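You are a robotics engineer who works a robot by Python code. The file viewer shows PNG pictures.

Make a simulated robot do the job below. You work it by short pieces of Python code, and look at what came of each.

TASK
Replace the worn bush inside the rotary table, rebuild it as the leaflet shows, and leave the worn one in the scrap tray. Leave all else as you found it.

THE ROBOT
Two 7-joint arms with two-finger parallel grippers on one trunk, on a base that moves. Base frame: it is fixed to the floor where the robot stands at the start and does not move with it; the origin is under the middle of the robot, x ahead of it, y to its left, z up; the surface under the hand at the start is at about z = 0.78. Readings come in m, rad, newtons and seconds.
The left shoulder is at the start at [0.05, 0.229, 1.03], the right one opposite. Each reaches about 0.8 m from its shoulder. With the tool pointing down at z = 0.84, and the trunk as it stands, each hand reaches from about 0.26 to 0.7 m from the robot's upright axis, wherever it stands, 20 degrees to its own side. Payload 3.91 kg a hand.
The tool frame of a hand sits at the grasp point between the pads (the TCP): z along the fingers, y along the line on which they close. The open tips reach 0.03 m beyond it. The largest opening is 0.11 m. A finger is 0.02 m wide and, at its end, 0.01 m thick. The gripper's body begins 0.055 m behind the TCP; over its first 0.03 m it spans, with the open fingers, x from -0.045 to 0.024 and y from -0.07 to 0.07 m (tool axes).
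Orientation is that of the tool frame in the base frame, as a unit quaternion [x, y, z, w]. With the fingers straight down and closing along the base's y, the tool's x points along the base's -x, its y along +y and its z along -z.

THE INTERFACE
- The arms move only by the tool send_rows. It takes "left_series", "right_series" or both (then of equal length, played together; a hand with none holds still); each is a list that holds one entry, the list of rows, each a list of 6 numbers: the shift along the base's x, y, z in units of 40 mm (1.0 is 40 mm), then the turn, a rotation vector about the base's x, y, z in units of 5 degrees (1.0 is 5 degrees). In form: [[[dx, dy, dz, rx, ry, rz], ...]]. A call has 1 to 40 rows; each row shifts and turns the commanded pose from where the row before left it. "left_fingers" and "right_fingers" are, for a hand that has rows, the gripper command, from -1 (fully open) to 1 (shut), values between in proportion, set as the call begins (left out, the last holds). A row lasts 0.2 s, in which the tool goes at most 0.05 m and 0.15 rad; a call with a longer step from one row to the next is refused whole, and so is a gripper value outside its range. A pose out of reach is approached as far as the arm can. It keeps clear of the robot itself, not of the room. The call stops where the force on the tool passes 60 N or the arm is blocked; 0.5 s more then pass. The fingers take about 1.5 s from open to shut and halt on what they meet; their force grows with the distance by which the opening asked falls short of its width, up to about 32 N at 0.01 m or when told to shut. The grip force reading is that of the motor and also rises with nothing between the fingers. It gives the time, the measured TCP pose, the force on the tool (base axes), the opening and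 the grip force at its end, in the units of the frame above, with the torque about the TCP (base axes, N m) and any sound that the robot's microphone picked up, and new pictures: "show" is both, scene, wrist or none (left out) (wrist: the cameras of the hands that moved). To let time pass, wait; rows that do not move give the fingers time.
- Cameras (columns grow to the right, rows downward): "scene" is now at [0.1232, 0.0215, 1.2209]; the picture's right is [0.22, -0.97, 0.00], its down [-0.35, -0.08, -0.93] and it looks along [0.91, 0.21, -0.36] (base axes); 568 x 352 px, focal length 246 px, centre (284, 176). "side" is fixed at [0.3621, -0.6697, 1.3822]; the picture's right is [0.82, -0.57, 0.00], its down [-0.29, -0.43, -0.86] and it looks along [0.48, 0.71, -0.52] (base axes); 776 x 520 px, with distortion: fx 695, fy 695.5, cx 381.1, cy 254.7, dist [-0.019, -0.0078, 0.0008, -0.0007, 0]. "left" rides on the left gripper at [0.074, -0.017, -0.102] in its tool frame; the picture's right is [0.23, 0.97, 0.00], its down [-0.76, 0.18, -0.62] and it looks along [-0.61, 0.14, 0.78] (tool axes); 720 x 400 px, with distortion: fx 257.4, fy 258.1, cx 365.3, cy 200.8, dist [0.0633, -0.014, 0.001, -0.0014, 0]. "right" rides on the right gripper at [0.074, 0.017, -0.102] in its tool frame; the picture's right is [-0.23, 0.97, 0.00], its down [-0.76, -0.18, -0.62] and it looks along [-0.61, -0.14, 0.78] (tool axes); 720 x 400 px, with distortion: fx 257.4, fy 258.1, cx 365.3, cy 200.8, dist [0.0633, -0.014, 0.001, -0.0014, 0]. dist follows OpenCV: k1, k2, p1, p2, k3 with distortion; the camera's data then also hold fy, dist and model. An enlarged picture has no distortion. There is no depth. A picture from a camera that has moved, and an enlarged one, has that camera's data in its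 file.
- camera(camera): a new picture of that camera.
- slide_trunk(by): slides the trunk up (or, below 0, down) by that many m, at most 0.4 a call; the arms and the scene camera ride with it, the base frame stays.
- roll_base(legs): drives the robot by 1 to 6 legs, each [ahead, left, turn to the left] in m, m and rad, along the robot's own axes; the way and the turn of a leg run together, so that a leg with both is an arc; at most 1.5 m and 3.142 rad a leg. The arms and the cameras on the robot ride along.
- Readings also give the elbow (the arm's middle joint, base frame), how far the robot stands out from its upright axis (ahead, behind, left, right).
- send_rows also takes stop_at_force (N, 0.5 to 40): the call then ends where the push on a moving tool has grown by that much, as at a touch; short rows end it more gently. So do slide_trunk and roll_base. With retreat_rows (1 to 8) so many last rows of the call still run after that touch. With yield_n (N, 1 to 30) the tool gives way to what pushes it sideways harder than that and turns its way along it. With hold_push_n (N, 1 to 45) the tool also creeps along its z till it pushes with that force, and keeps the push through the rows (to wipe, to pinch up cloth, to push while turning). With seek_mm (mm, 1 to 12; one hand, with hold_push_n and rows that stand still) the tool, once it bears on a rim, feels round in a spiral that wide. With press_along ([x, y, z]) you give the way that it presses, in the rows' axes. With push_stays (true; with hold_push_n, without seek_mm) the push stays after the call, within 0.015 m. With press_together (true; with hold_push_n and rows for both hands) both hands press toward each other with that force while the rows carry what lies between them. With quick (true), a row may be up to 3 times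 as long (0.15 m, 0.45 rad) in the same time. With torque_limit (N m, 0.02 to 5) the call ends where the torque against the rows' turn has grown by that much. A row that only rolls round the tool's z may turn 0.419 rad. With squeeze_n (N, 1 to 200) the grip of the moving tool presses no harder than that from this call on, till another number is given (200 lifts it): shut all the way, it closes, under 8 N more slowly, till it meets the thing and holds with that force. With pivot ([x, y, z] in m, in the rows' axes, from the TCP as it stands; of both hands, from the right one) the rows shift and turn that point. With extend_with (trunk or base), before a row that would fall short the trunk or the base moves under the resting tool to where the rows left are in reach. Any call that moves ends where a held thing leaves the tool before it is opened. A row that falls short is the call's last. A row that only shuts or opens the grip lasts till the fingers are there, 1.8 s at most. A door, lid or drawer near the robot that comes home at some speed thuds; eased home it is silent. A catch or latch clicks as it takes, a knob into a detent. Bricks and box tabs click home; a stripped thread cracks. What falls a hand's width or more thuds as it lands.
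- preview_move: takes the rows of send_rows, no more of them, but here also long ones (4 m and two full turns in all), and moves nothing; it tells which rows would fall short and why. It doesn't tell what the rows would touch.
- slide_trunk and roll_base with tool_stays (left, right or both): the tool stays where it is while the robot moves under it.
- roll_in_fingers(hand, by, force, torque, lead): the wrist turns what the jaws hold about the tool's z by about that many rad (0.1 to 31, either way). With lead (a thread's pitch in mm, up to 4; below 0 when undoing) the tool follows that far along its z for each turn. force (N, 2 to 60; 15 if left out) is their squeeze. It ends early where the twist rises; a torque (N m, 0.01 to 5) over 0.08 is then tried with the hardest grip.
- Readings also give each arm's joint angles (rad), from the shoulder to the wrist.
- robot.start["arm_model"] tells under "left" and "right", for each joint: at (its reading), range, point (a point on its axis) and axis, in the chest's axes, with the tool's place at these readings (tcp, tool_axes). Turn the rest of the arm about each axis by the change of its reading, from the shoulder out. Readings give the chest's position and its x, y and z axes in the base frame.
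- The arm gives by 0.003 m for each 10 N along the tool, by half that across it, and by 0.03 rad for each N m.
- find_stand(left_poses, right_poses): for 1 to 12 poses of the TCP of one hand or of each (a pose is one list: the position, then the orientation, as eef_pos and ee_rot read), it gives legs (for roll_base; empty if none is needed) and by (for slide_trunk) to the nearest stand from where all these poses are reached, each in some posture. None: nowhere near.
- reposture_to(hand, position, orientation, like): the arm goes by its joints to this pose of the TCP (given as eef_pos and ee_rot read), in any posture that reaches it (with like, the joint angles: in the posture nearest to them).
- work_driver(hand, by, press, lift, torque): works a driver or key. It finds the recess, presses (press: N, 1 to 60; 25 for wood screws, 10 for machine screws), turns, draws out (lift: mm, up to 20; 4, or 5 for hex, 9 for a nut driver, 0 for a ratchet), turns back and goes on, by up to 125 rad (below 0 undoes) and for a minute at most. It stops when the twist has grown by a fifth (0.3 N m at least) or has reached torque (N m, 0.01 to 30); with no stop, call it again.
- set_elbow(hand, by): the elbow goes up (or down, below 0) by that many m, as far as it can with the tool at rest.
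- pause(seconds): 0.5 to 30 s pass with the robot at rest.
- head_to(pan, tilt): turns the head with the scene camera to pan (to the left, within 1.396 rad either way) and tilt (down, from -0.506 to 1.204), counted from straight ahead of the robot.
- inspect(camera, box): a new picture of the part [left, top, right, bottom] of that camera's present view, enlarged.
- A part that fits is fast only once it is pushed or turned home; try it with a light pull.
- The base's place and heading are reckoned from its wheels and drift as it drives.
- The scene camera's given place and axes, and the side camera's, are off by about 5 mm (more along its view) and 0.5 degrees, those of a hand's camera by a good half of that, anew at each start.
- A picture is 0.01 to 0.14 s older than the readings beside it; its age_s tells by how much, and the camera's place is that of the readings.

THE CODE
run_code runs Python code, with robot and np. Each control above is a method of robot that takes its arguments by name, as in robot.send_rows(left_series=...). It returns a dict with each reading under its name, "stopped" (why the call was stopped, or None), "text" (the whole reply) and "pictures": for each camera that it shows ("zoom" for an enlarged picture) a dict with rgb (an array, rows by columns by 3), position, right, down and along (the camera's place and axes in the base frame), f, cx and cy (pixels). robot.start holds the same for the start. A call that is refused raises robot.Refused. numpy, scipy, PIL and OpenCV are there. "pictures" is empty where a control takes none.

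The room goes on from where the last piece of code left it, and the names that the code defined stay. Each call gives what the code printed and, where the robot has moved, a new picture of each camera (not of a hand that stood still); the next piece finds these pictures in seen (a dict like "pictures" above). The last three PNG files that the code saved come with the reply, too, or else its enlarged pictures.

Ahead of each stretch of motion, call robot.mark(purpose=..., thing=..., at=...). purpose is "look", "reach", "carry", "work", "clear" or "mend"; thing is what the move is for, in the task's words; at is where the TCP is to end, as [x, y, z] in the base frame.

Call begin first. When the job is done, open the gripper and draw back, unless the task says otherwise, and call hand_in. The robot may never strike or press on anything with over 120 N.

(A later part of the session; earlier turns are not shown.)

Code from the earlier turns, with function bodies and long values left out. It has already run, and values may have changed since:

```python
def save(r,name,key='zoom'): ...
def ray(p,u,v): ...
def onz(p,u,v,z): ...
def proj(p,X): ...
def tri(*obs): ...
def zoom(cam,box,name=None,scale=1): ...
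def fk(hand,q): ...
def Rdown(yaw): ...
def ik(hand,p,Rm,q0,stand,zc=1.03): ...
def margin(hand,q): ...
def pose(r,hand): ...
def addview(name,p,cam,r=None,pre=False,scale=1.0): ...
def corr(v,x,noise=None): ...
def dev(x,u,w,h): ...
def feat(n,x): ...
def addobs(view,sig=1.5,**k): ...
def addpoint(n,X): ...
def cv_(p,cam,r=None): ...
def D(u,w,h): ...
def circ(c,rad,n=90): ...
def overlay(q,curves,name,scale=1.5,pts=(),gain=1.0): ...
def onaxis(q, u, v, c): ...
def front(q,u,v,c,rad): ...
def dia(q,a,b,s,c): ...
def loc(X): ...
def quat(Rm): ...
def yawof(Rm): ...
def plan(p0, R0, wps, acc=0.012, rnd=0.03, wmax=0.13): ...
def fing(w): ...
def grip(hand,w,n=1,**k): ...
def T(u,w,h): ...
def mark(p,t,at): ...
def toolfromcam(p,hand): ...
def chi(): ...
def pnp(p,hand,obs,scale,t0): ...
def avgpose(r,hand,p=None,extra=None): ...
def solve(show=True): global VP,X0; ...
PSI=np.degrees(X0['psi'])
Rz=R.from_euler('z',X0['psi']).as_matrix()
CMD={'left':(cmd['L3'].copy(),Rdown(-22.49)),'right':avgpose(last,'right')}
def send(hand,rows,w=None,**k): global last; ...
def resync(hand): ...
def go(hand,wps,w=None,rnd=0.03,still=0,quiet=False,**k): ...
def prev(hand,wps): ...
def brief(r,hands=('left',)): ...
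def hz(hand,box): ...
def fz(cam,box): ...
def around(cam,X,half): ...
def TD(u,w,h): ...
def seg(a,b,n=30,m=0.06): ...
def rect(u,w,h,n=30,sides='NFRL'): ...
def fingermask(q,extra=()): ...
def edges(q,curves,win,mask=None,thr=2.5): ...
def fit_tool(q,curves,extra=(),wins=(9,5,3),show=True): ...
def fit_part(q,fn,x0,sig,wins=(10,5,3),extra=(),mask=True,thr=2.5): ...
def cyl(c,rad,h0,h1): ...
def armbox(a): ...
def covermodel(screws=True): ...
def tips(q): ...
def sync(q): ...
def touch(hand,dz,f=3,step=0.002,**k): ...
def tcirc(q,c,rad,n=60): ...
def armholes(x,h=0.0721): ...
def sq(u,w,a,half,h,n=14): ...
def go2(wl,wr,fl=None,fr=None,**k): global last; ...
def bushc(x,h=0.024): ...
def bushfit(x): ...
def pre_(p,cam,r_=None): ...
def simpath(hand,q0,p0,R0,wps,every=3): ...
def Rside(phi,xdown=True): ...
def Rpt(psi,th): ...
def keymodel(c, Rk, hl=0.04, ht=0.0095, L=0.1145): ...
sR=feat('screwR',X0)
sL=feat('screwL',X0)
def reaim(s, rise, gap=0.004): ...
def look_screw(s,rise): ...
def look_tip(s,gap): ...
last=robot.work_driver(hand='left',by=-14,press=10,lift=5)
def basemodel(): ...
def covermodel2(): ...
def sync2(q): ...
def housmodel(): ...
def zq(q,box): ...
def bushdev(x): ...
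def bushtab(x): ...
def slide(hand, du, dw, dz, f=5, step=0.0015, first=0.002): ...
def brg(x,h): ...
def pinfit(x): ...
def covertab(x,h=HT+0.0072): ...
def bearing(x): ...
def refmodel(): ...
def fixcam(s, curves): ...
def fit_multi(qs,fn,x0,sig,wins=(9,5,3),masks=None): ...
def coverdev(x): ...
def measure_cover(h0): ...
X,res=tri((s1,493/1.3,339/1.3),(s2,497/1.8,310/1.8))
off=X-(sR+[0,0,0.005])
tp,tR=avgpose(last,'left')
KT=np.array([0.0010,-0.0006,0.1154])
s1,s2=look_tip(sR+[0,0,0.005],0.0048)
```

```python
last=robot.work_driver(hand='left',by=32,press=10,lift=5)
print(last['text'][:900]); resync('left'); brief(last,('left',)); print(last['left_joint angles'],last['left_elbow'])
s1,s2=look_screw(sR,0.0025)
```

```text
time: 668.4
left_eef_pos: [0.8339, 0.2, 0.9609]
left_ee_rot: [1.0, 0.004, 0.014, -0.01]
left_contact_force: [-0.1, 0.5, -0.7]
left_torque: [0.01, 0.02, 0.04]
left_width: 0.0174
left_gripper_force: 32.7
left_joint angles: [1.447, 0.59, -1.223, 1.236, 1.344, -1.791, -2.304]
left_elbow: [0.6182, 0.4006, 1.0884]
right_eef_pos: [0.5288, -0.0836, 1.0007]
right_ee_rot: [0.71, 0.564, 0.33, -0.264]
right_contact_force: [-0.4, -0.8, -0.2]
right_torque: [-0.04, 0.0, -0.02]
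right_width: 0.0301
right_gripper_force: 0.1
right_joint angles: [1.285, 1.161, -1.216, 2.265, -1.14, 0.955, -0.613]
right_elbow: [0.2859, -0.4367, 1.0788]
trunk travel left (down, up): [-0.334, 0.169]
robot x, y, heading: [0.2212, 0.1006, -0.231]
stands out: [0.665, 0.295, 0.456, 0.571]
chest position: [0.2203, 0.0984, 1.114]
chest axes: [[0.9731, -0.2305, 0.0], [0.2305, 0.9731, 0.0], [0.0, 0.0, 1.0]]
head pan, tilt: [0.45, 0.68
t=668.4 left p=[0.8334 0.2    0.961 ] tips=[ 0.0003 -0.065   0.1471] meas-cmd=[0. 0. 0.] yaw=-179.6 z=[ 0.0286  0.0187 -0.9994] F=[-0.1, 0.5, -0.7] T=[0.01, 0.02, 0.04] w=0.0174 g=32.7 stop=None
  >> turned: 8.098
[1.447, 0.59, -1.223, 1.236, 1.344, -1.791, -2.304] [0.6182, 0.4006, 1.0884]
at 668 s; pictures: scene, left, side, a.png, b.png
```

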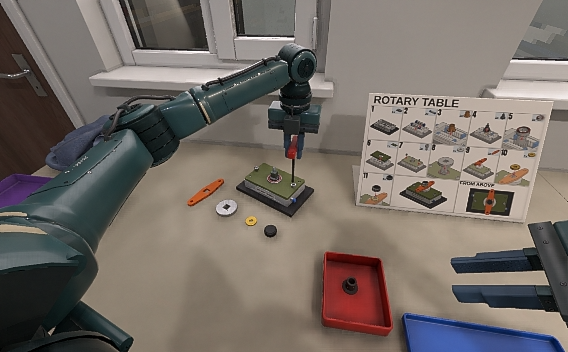

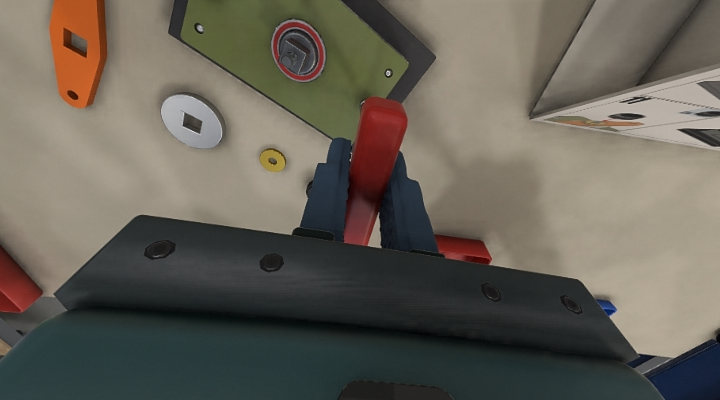

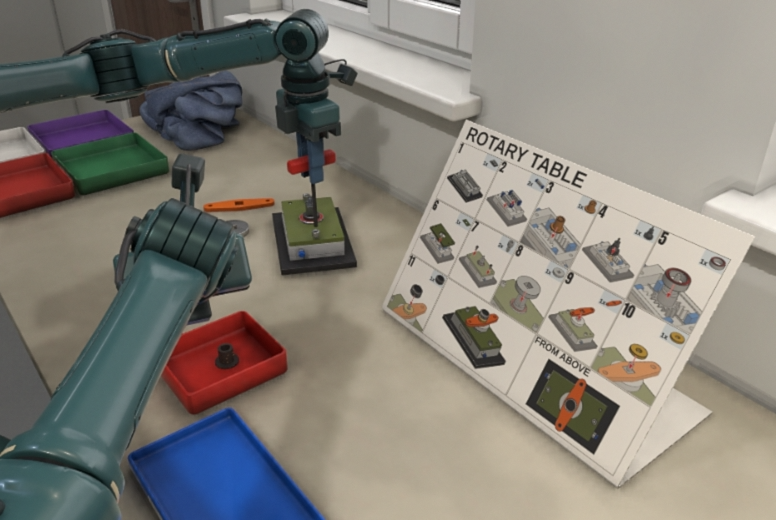

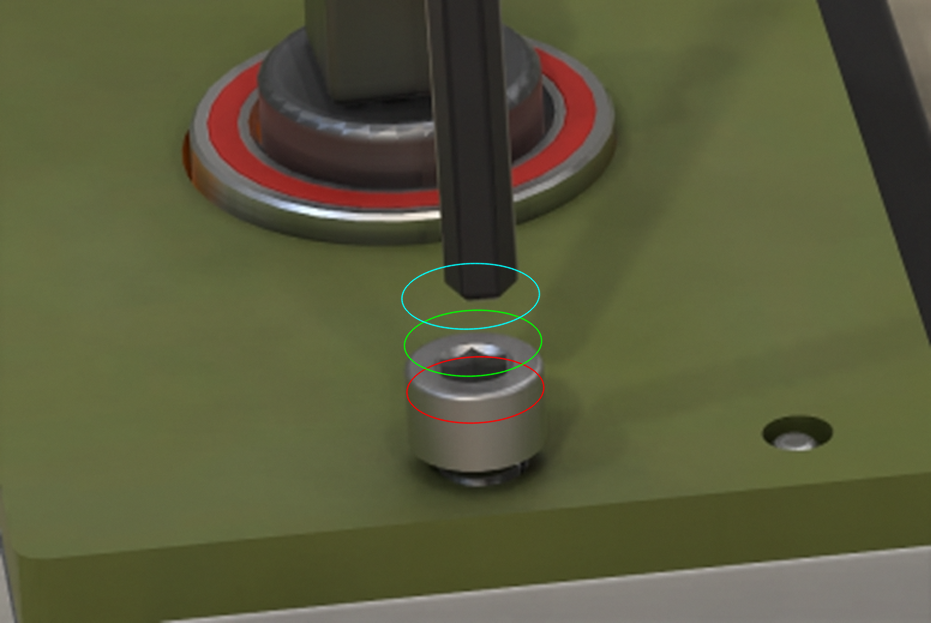

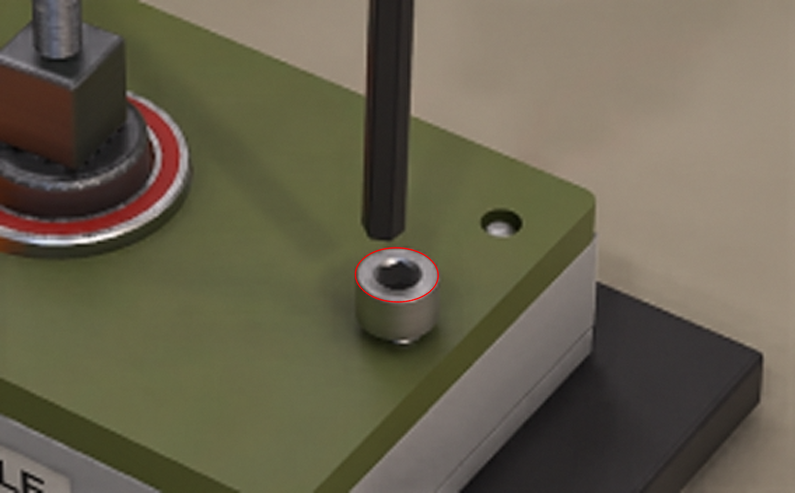

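```python
print(last['text'][880:])
reaim(sR,0.0026,0.0045)
s1,s2=look_tip(sR+[0,0,0.0026],0.0045)
brief(last,('left',))
```

```text
n, tilt: [0.45, 0.681]
turned: 8.098
tip off axis [2.6182 3.9011 8.7641]
t=669.0 left p=[0.8352 0.201  0.9606] tips=[ 0.0008 -0.0643  0.1466] meas-cmd=[0.4 0.3 1.1] yaw=-179.7 z=[-0.0057 -0.0015 -1.    ] F=[0.0, 0.1, -0.1] T=[0.0, 0.03, 0.03] w=0.0174 g=32.2 stop=None
at 669 s; pictures: scene, side, a.png, b.png
```

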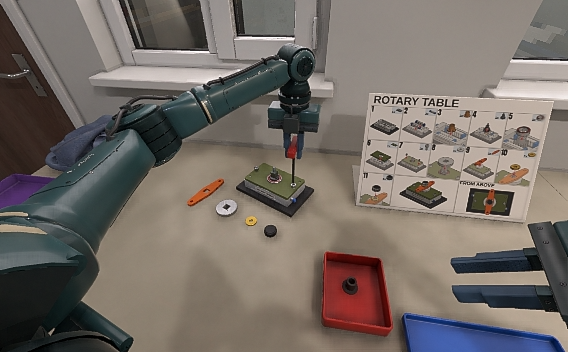

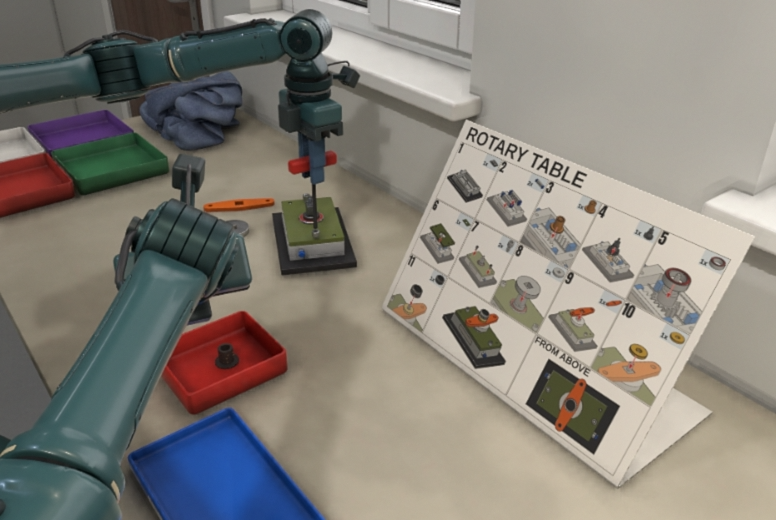

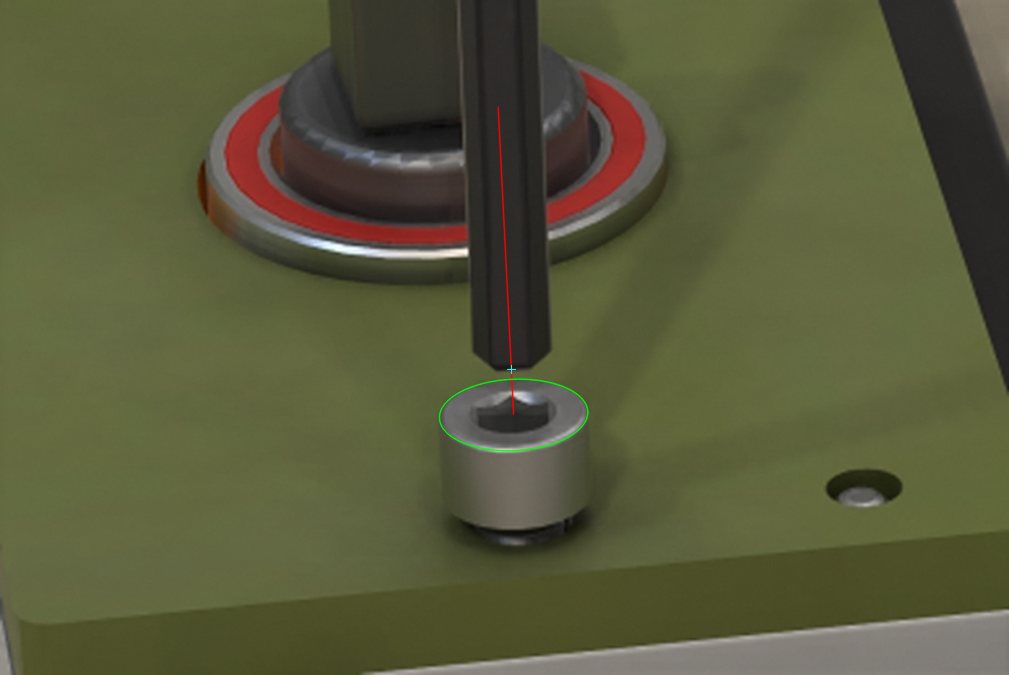

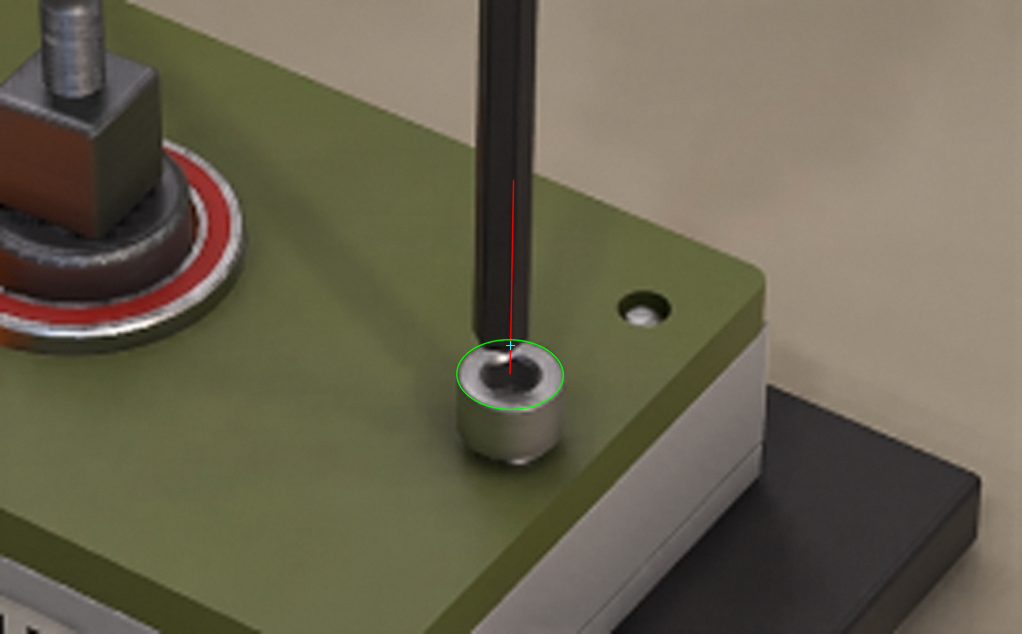

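```python
last=robot.work_driver(hand='left',by=20,press=10,lift=5)
print(last['text'][880:]); resync('left'); brief(last,('left',)); print(last['left_joint angles'],last['left_elbow'])
s1,s2=look_screw(sR,0.0)
```

```text
st axes: [[0.9731, -0.2305, 0.0], [0.2305, 0.9731, 0.0], [0.0, 0.0, 1.0]]
head pan, tilt: [0.45, 0.681]
turned: 0.0
stopped: the bit has found no recess
t=731.6 left p=[0.833  0.2004 0.9554] tips=[-0.0006 -0.0665  0.1415] meas-cmd=[0. 0. 0.] yaw=41.8 z=[-0.0059 -0.0303 -0.9995] F=[-0.5, 0.5, -0.8] T=[-0.01, 0.02, 0.02] w=0.0174 g=31.8 stop=the bit has found no recess
  >> left_mean force: [-0.1, 0.17, 3.29] | turned: 0.0 | stopped: the bit has found no recess
[1.286, 0.524, -0.92, 1.208, 1.164, -1.915, 1.492] [0.6174, 0.3883, 1.0477]
at 732 s; pictures: scene, left, side, a.png, b.png
```

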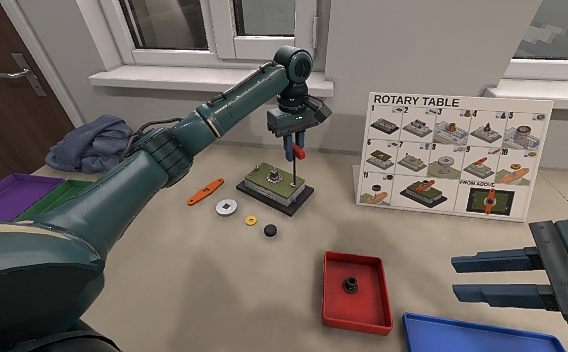

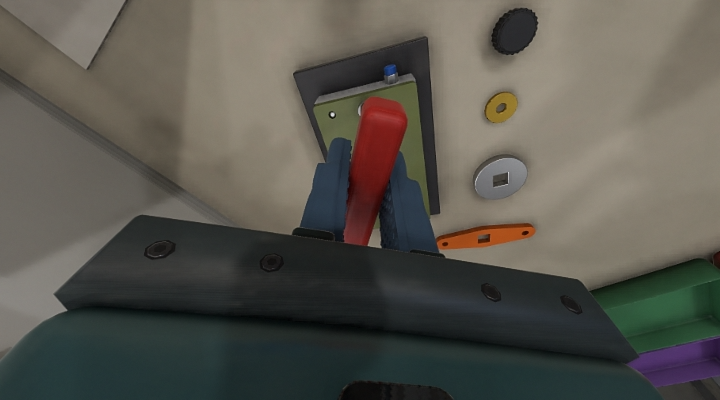

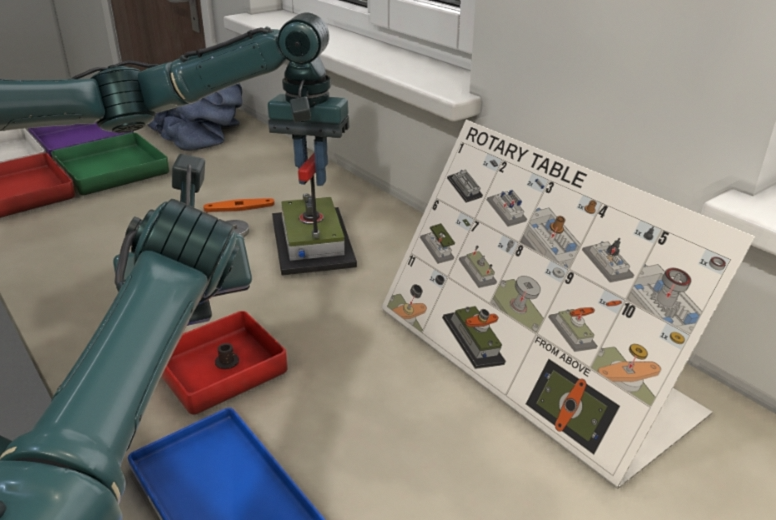

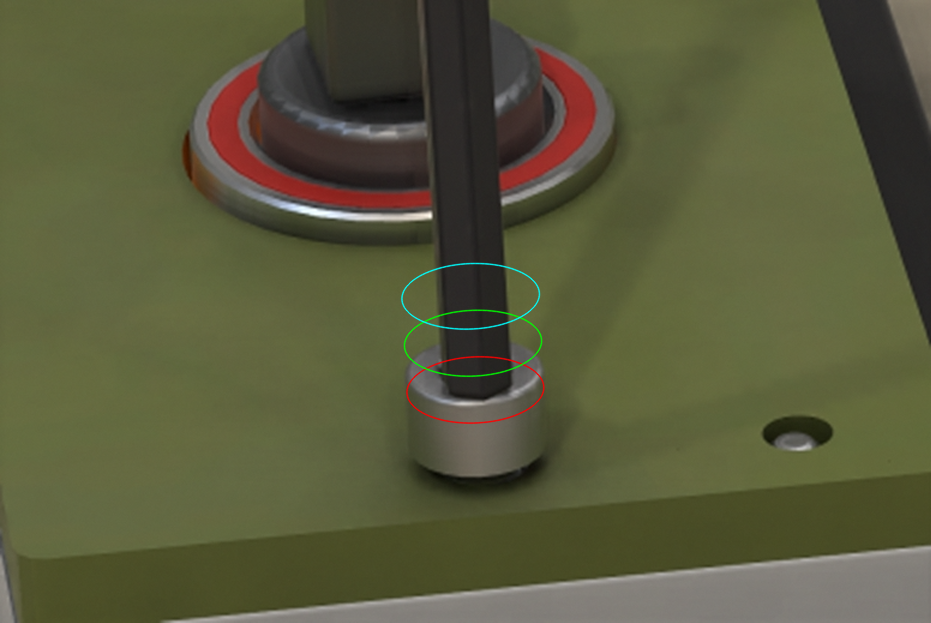

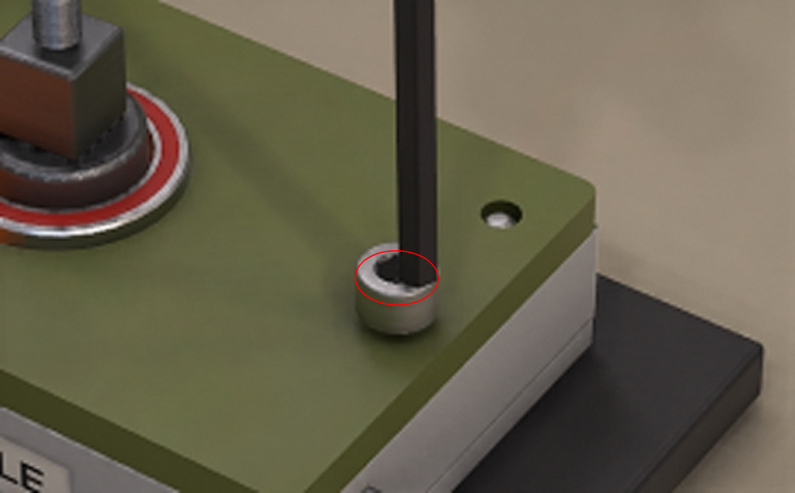

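```python
X,res=tri((s1,477/1.2,387/1.2),(s2,419/1.4,276/1.4))
print('tip',Rz.T@(X-sR)*1e3,res)
tp,tR=CMD['left']; print('KT meas',tR.T@(X-tp)*1e3)
KTm=0.5*(KT+tR.T@(X-tp)); print(KTm)
Rn=Rdown(yawof(tR)); want=sR+[0,0,0.0016+0.005]
mark('mend','right cover screw',want-Rn@KTm)
go('left',[(tp+[0,0,0.003],None,0.004),(want-Rn@KTm,Rn,0.005)],rnd=0.002)
last=robot.set_elbow(hand='left',by=0.08); brief(last,('left',)); print(last['left_joint angles'],last['left_elbow'])
s1,s2=look_tip(sR+[0,0,0.0016],0.005)
```

```text
tip [-0.3201 -4.3179  2.6203] [0.1, 0.1]
KT meas [  0.7376  -0.0935 115.9094]
[ 0.0009 -0.0003  0.1157]
t=732.5 left p=[0.836  0.2004 0.9588] tips=[ 0.0019 -0.0646  0.1449] meas-cmd=[ 1.9  0.1 -0.4] yaw=41.7 z=[-0.0043 -0.0021 -1.    ] F=[0.2, 0.5, -1.1] T=[0.03, 0.03, 0.0] w=0.0174 g=31.9 stop=None
t=733.8 left p=[0.8361 0.2002 0.9593] tips=[ 0.002  -0.0647  0.1453] meas-cmd=[ 2. -0.  0.] yaw=41.8 z=[-0.0045 -0.0021 -1.    ] F=[0.5, 0.2, -0.3] T=[0.0, 0.0, 0.03] w=0.0174 g=31.8 stop=None
[1.669, 0.606, -1.62, 1.19, 1.648, -1.607, 1.546] [0.6182, 0.4075, 1.1348]
at 734 s; pictures: scene, left, side, a.png, b.png
```

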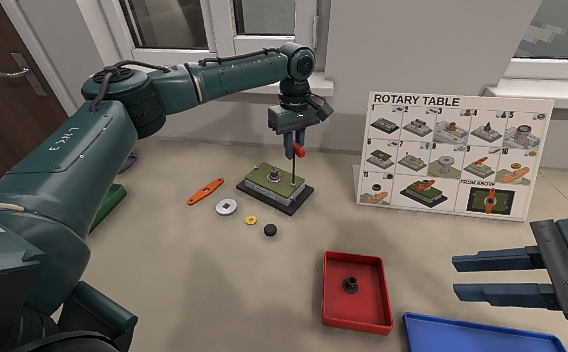

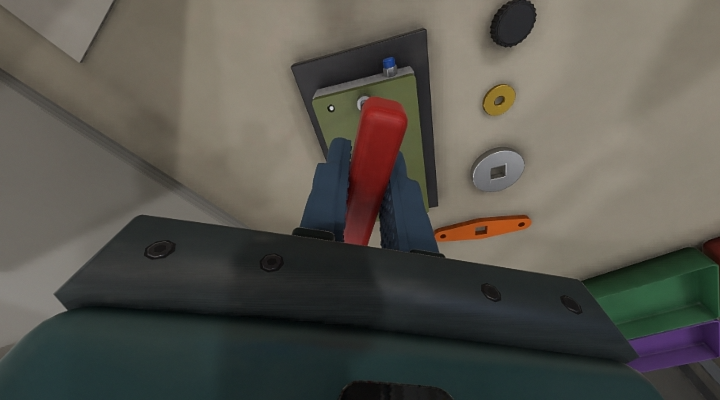

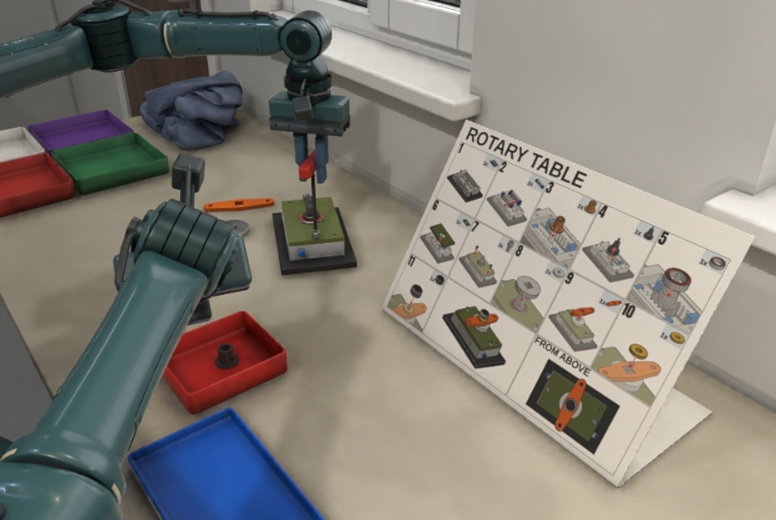

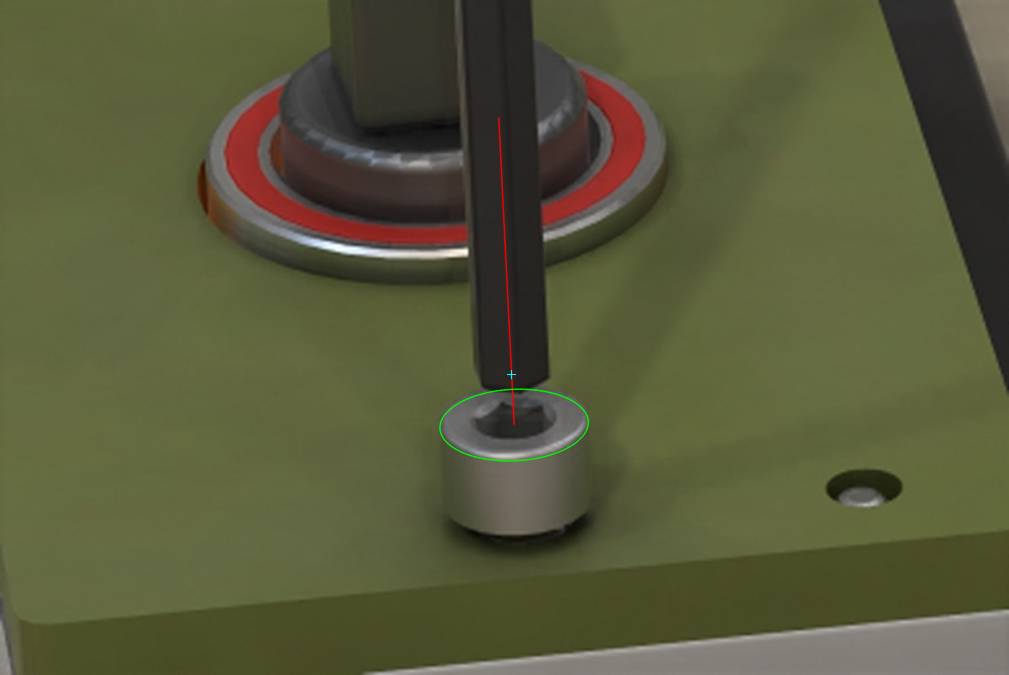

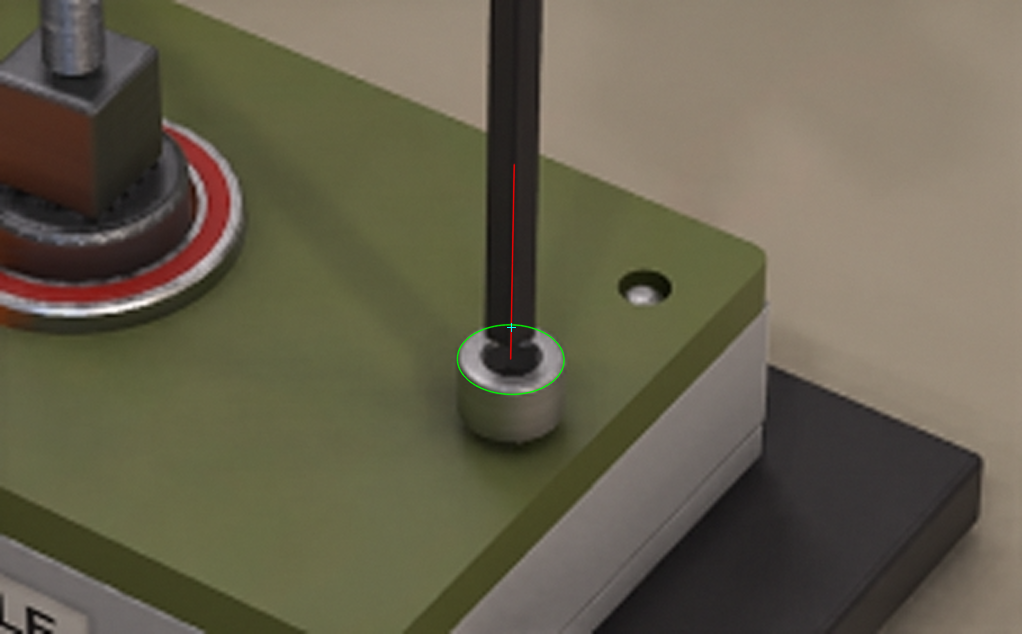

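```python
mark('work','right cover screw',CMD['left'][0]+[0,0,-0.010])
last=robot.work_driver(hand='left',by=16,press=10,lift=5)
print(last['text'][880:]); resync('left'); brief(last,('left',)); print(last['left_joint angles'],last['left_elbow'])
s1,s2=look_screw(sR,0.0)
```

```text
1.0]]
head pan, tilt: [0.45, 0.681]
turned: 11.345
stopped: the twist has grown
t=777.1 left p=[0.8346 0.2002 0.9489] tips=[ 0.0009 -0.0653  0.135 ] meas-cmd=[0. 0. 0.] yaw=-17.4 z=[ 0.0027 -0.0038 -1.    ] F=[-0.1, 0.0, -0.1] T=[0.01, -0.04, -0.01] w=0.0174 g=32.3 stop=the twist has grown
  >> turned: 11.345 | stopped: the twist has grown
[1.388, 0.562, -1.117, 1.203, 1.29, -1.834, 0.497] [0.6177, 0.3946, 1.0644]
at 777 s; pictures: scene, left, side, a.png, b.png
```

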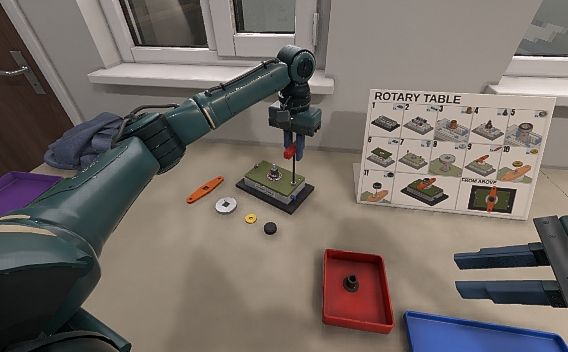

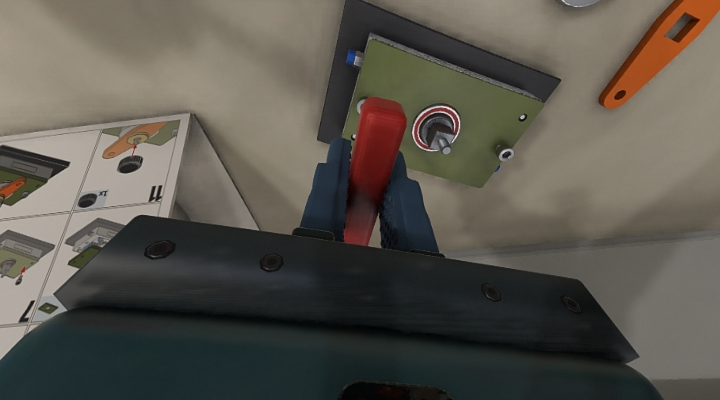

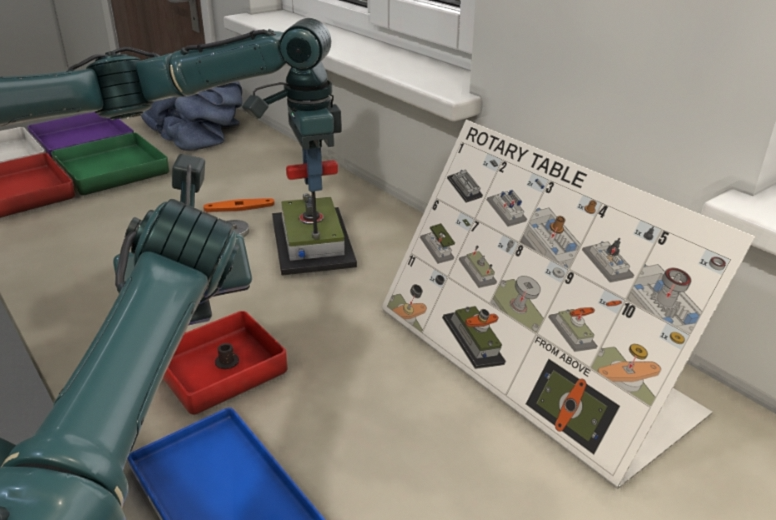

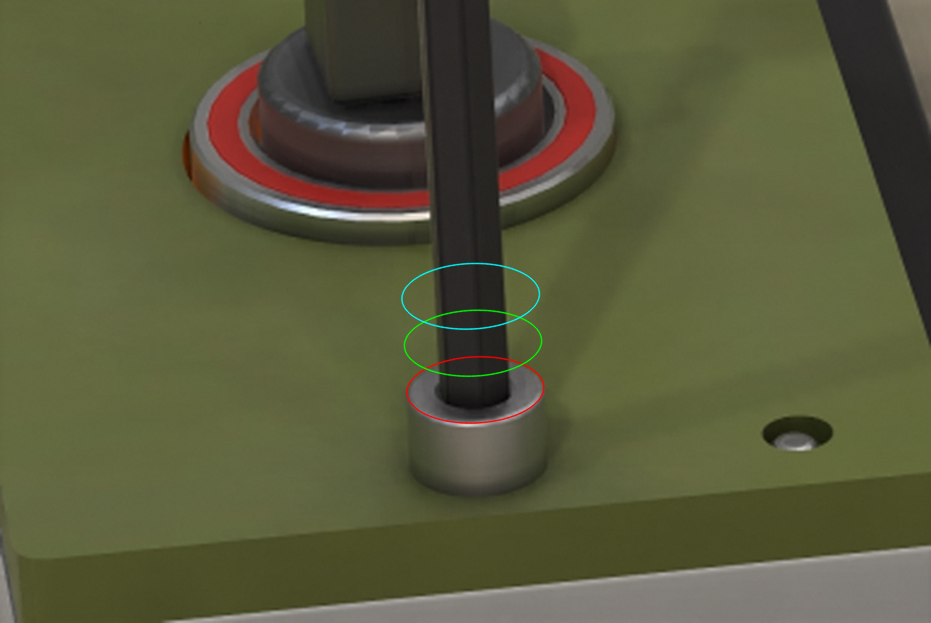

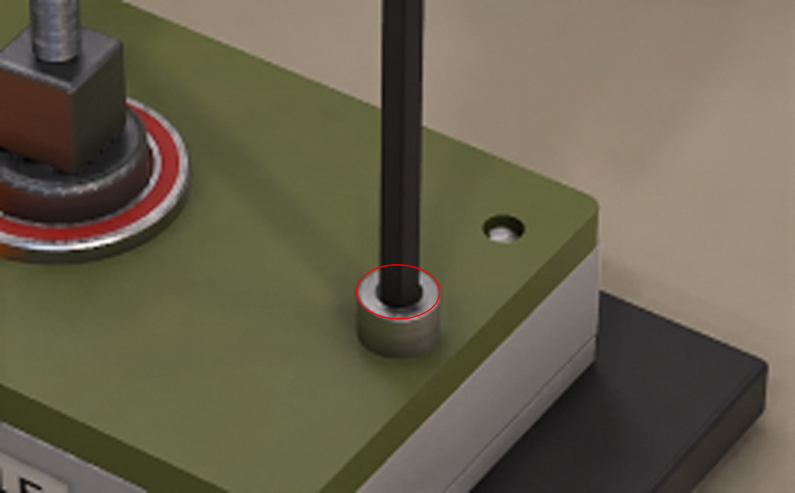

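```python
KT=np.array([0.0009,-0.0004,0.1155])
p0,R0=CMD['left']; Rn=Rdown(PSI)
t2=sL+[0,0,0.005+0.006]-Rn@KT
mark('carry','hex key to the left cover screw',t2)
go('left',[(p0+[0,0,0.012],None,0.008),(p0+[0,0,0.058],None,0.025),(np.r_[t2[:2],p0[2]+0.058],Rn,0.04),(t2+[0,0,0.012],None,0.02),(t2,None,0.008)],rnd=0.02)
print(last['left_joint angles'],last['left_elbow'])
s1,s2=look_tip(sL+[0,0,0.005],0.006)
```

```text
t=779.9 left p=[0.8847 0.32   0.9631] tips=[0.0011 0.0649 0.1492] meas-cmd=[ 0.2 -1.3 -0.4] yaw=-22.3 z=[ 0.0042  0.0069 -1.    ] F=[-0.8, 0.7, -0.9] T=[-0.02, 0.01, 0.02] w=0.0174 g=31.8 stop=None
[1.513, 0.677, -1.244, 0.916, 1.347, -1.77, 0.049] [0.6113, 0.425, 1.0958]
at 780 s; pictures: scene, left, side, a.png, b.png
```

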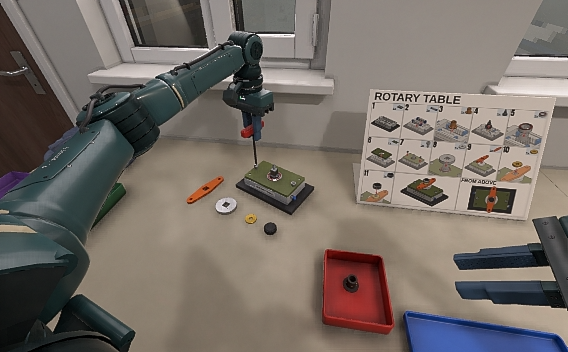

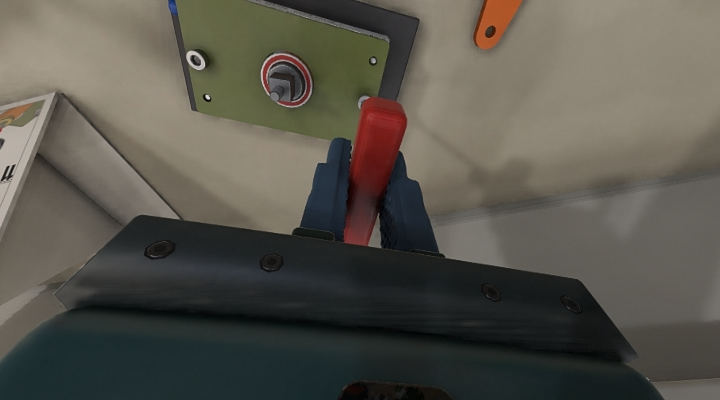

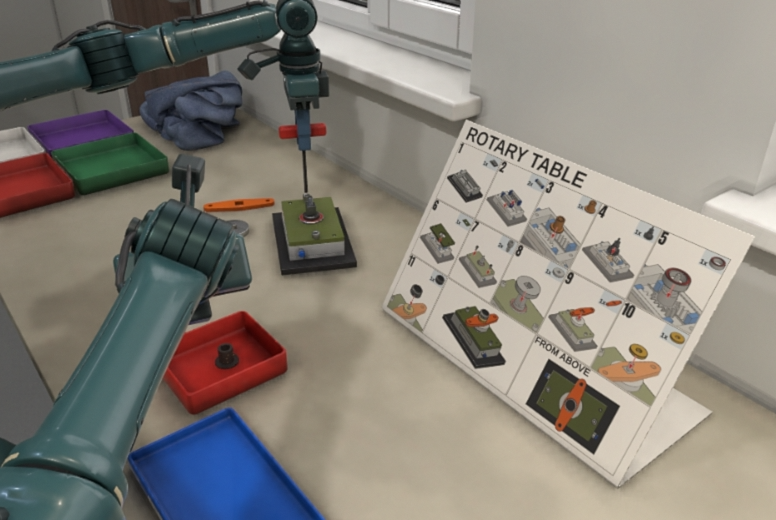

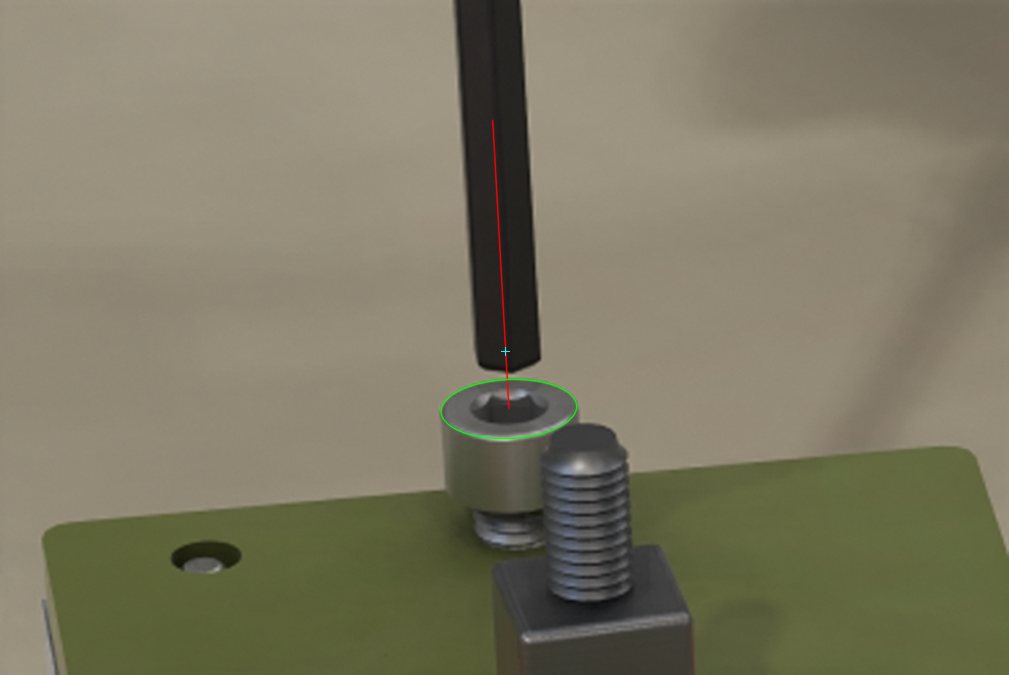

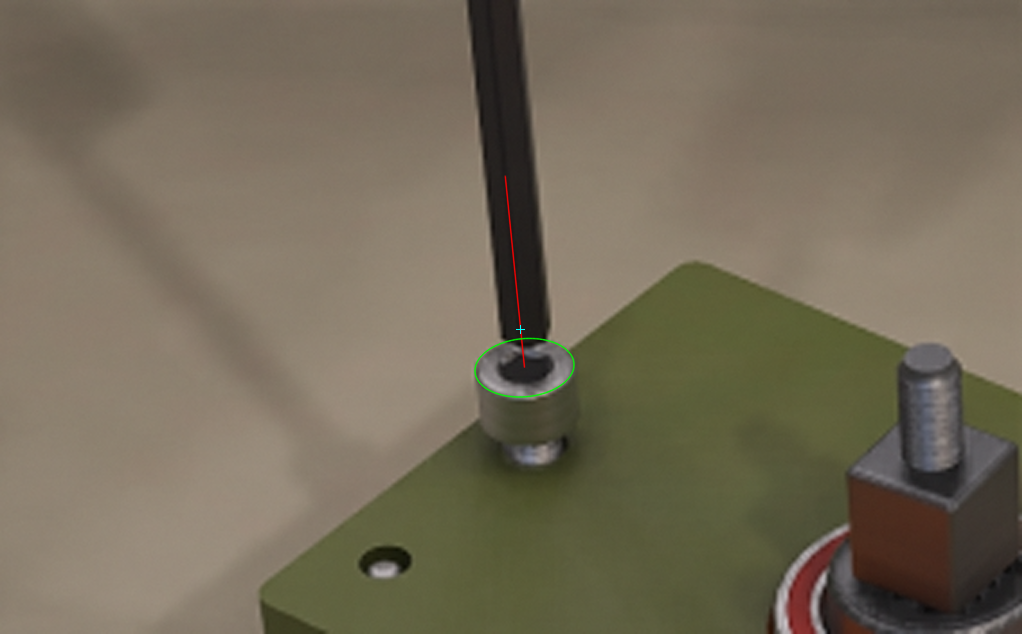

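```python
mark('work','left cover screw',CMD['left'][0]+[0,0,-0.012])
last=robot.work_driver(hand='left',by=32,press=10,lift=5)
print(last['text'][880:]); resync('left'); brief(last,('left',)); print(last['left_joint angles'],last['left_elbow'])
s1,s2=look_screw(sL,0.0025)
```

```text
n, tilt: [0.45, 0.681]
turned: 5.952
t=835.8 left p=[0.884  0.3221 0.9571] tips=[-0.0007  0.0663  0.1431] meas-cmd=[0. 0. 0.] yaw=-158.4 z=[-0.0094  0.0024 -1.    ] F=[0.2, 0.0, 0.0] T=[0.03, 0.02, 0.0] w=0.0174 g=32.0 stop=None
  >> turned: 5.952
[1.422, 0.644, -1.045, 0.899, 1.199, -1.836, -2.36] [0.6088, 0.4206, 1.077]
at 836 s; pictures: scene, left, side, a.png, b.png
```

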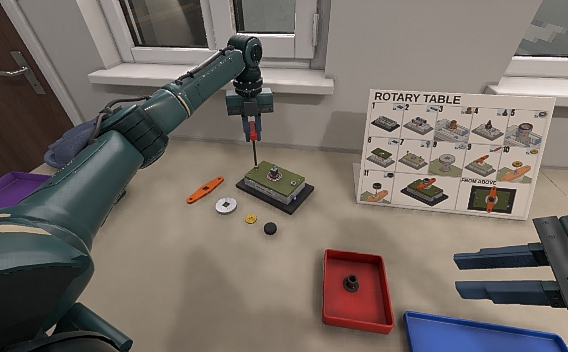

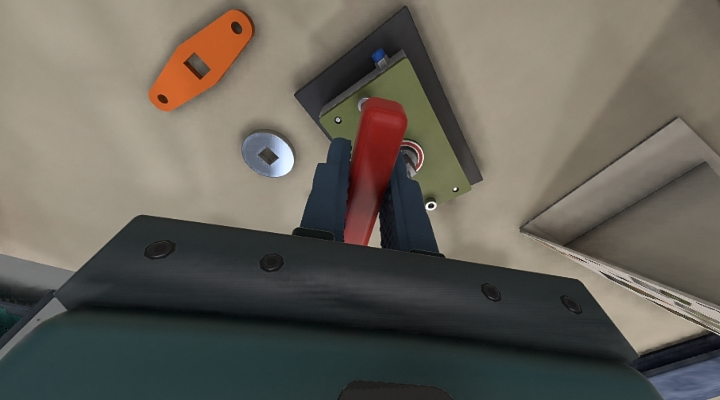

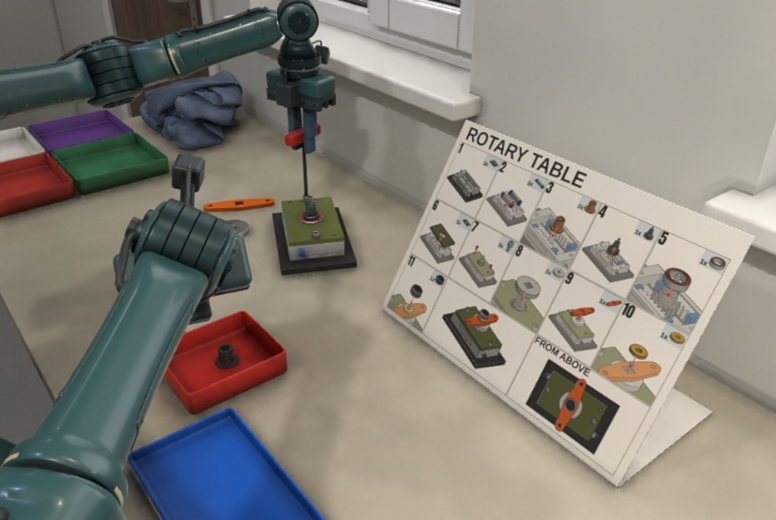

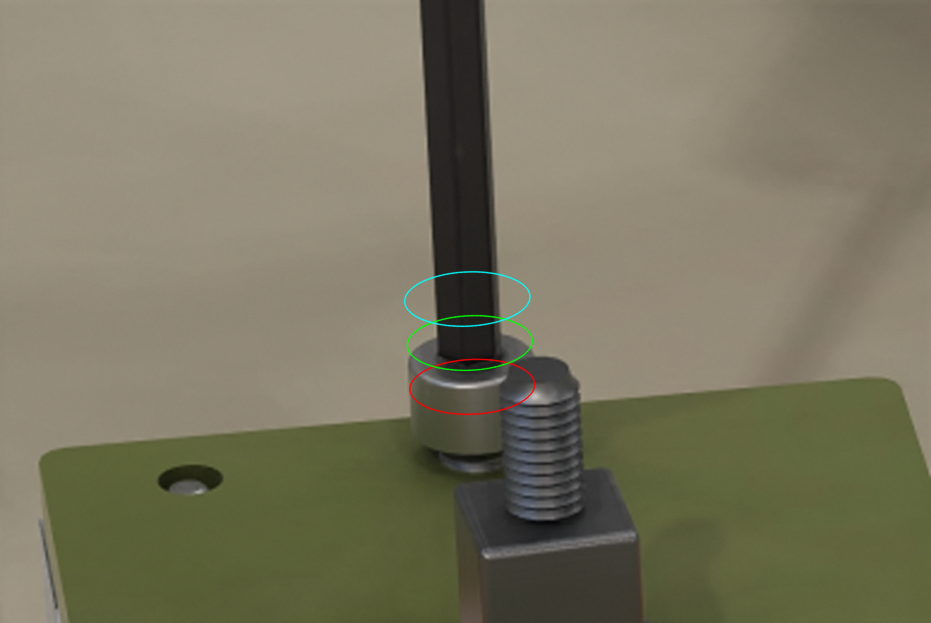

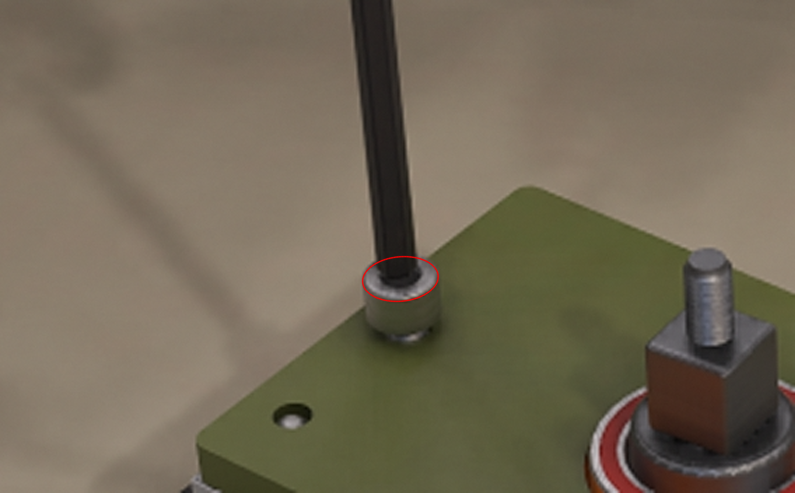

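```python
def rewind(s,rise,yaw=40,gap=0.0045):
    p,Rm=CMD['left']; y0=yawof(Rm); Rn=Rdown(y0); R1=Rdown(yaw)
    want=s+[0,0,rise+gap]
    pe=want-R1@KT
    rows=plan(p,Rm,[(pe,Rn,0.005)],rnd=0.002)
    d=(yaw-y0)%360; n=int(np.ceil(d/22.0))
    rows=np.r_[rows,[[0,0,0,0,0,d/n/5]]*n]
    r=send('left',rows); brief(r,('left',)); print(r['left_joint angles'],r['left_elbow'])
rewind(sL,0.003)
s1,s2=look_tip(sL+[0,0,0.003],0.0045)
```

```text
t=838.5 left p=[0.8842 0.3211 0.96  ] tips=[0.0002 0.0654 0.1461] meas-cmd=[ 0.2 -1.  -0. ] yaw=40.0 z=[-0.0035 -0.0024 -1.    ] F=[-0.1, -0.2, -0.4] T=[-0.01, 0.02, -0.02] w=0.0174 g=32.1 stop=None
[1.318, 0.571, -0.73, 0.906, 0.934, -1.95, 1.047] [0.6143, 0.4017, 1.0497]
at 838 s; pictures: scene, left, side, a.png, b.png
```

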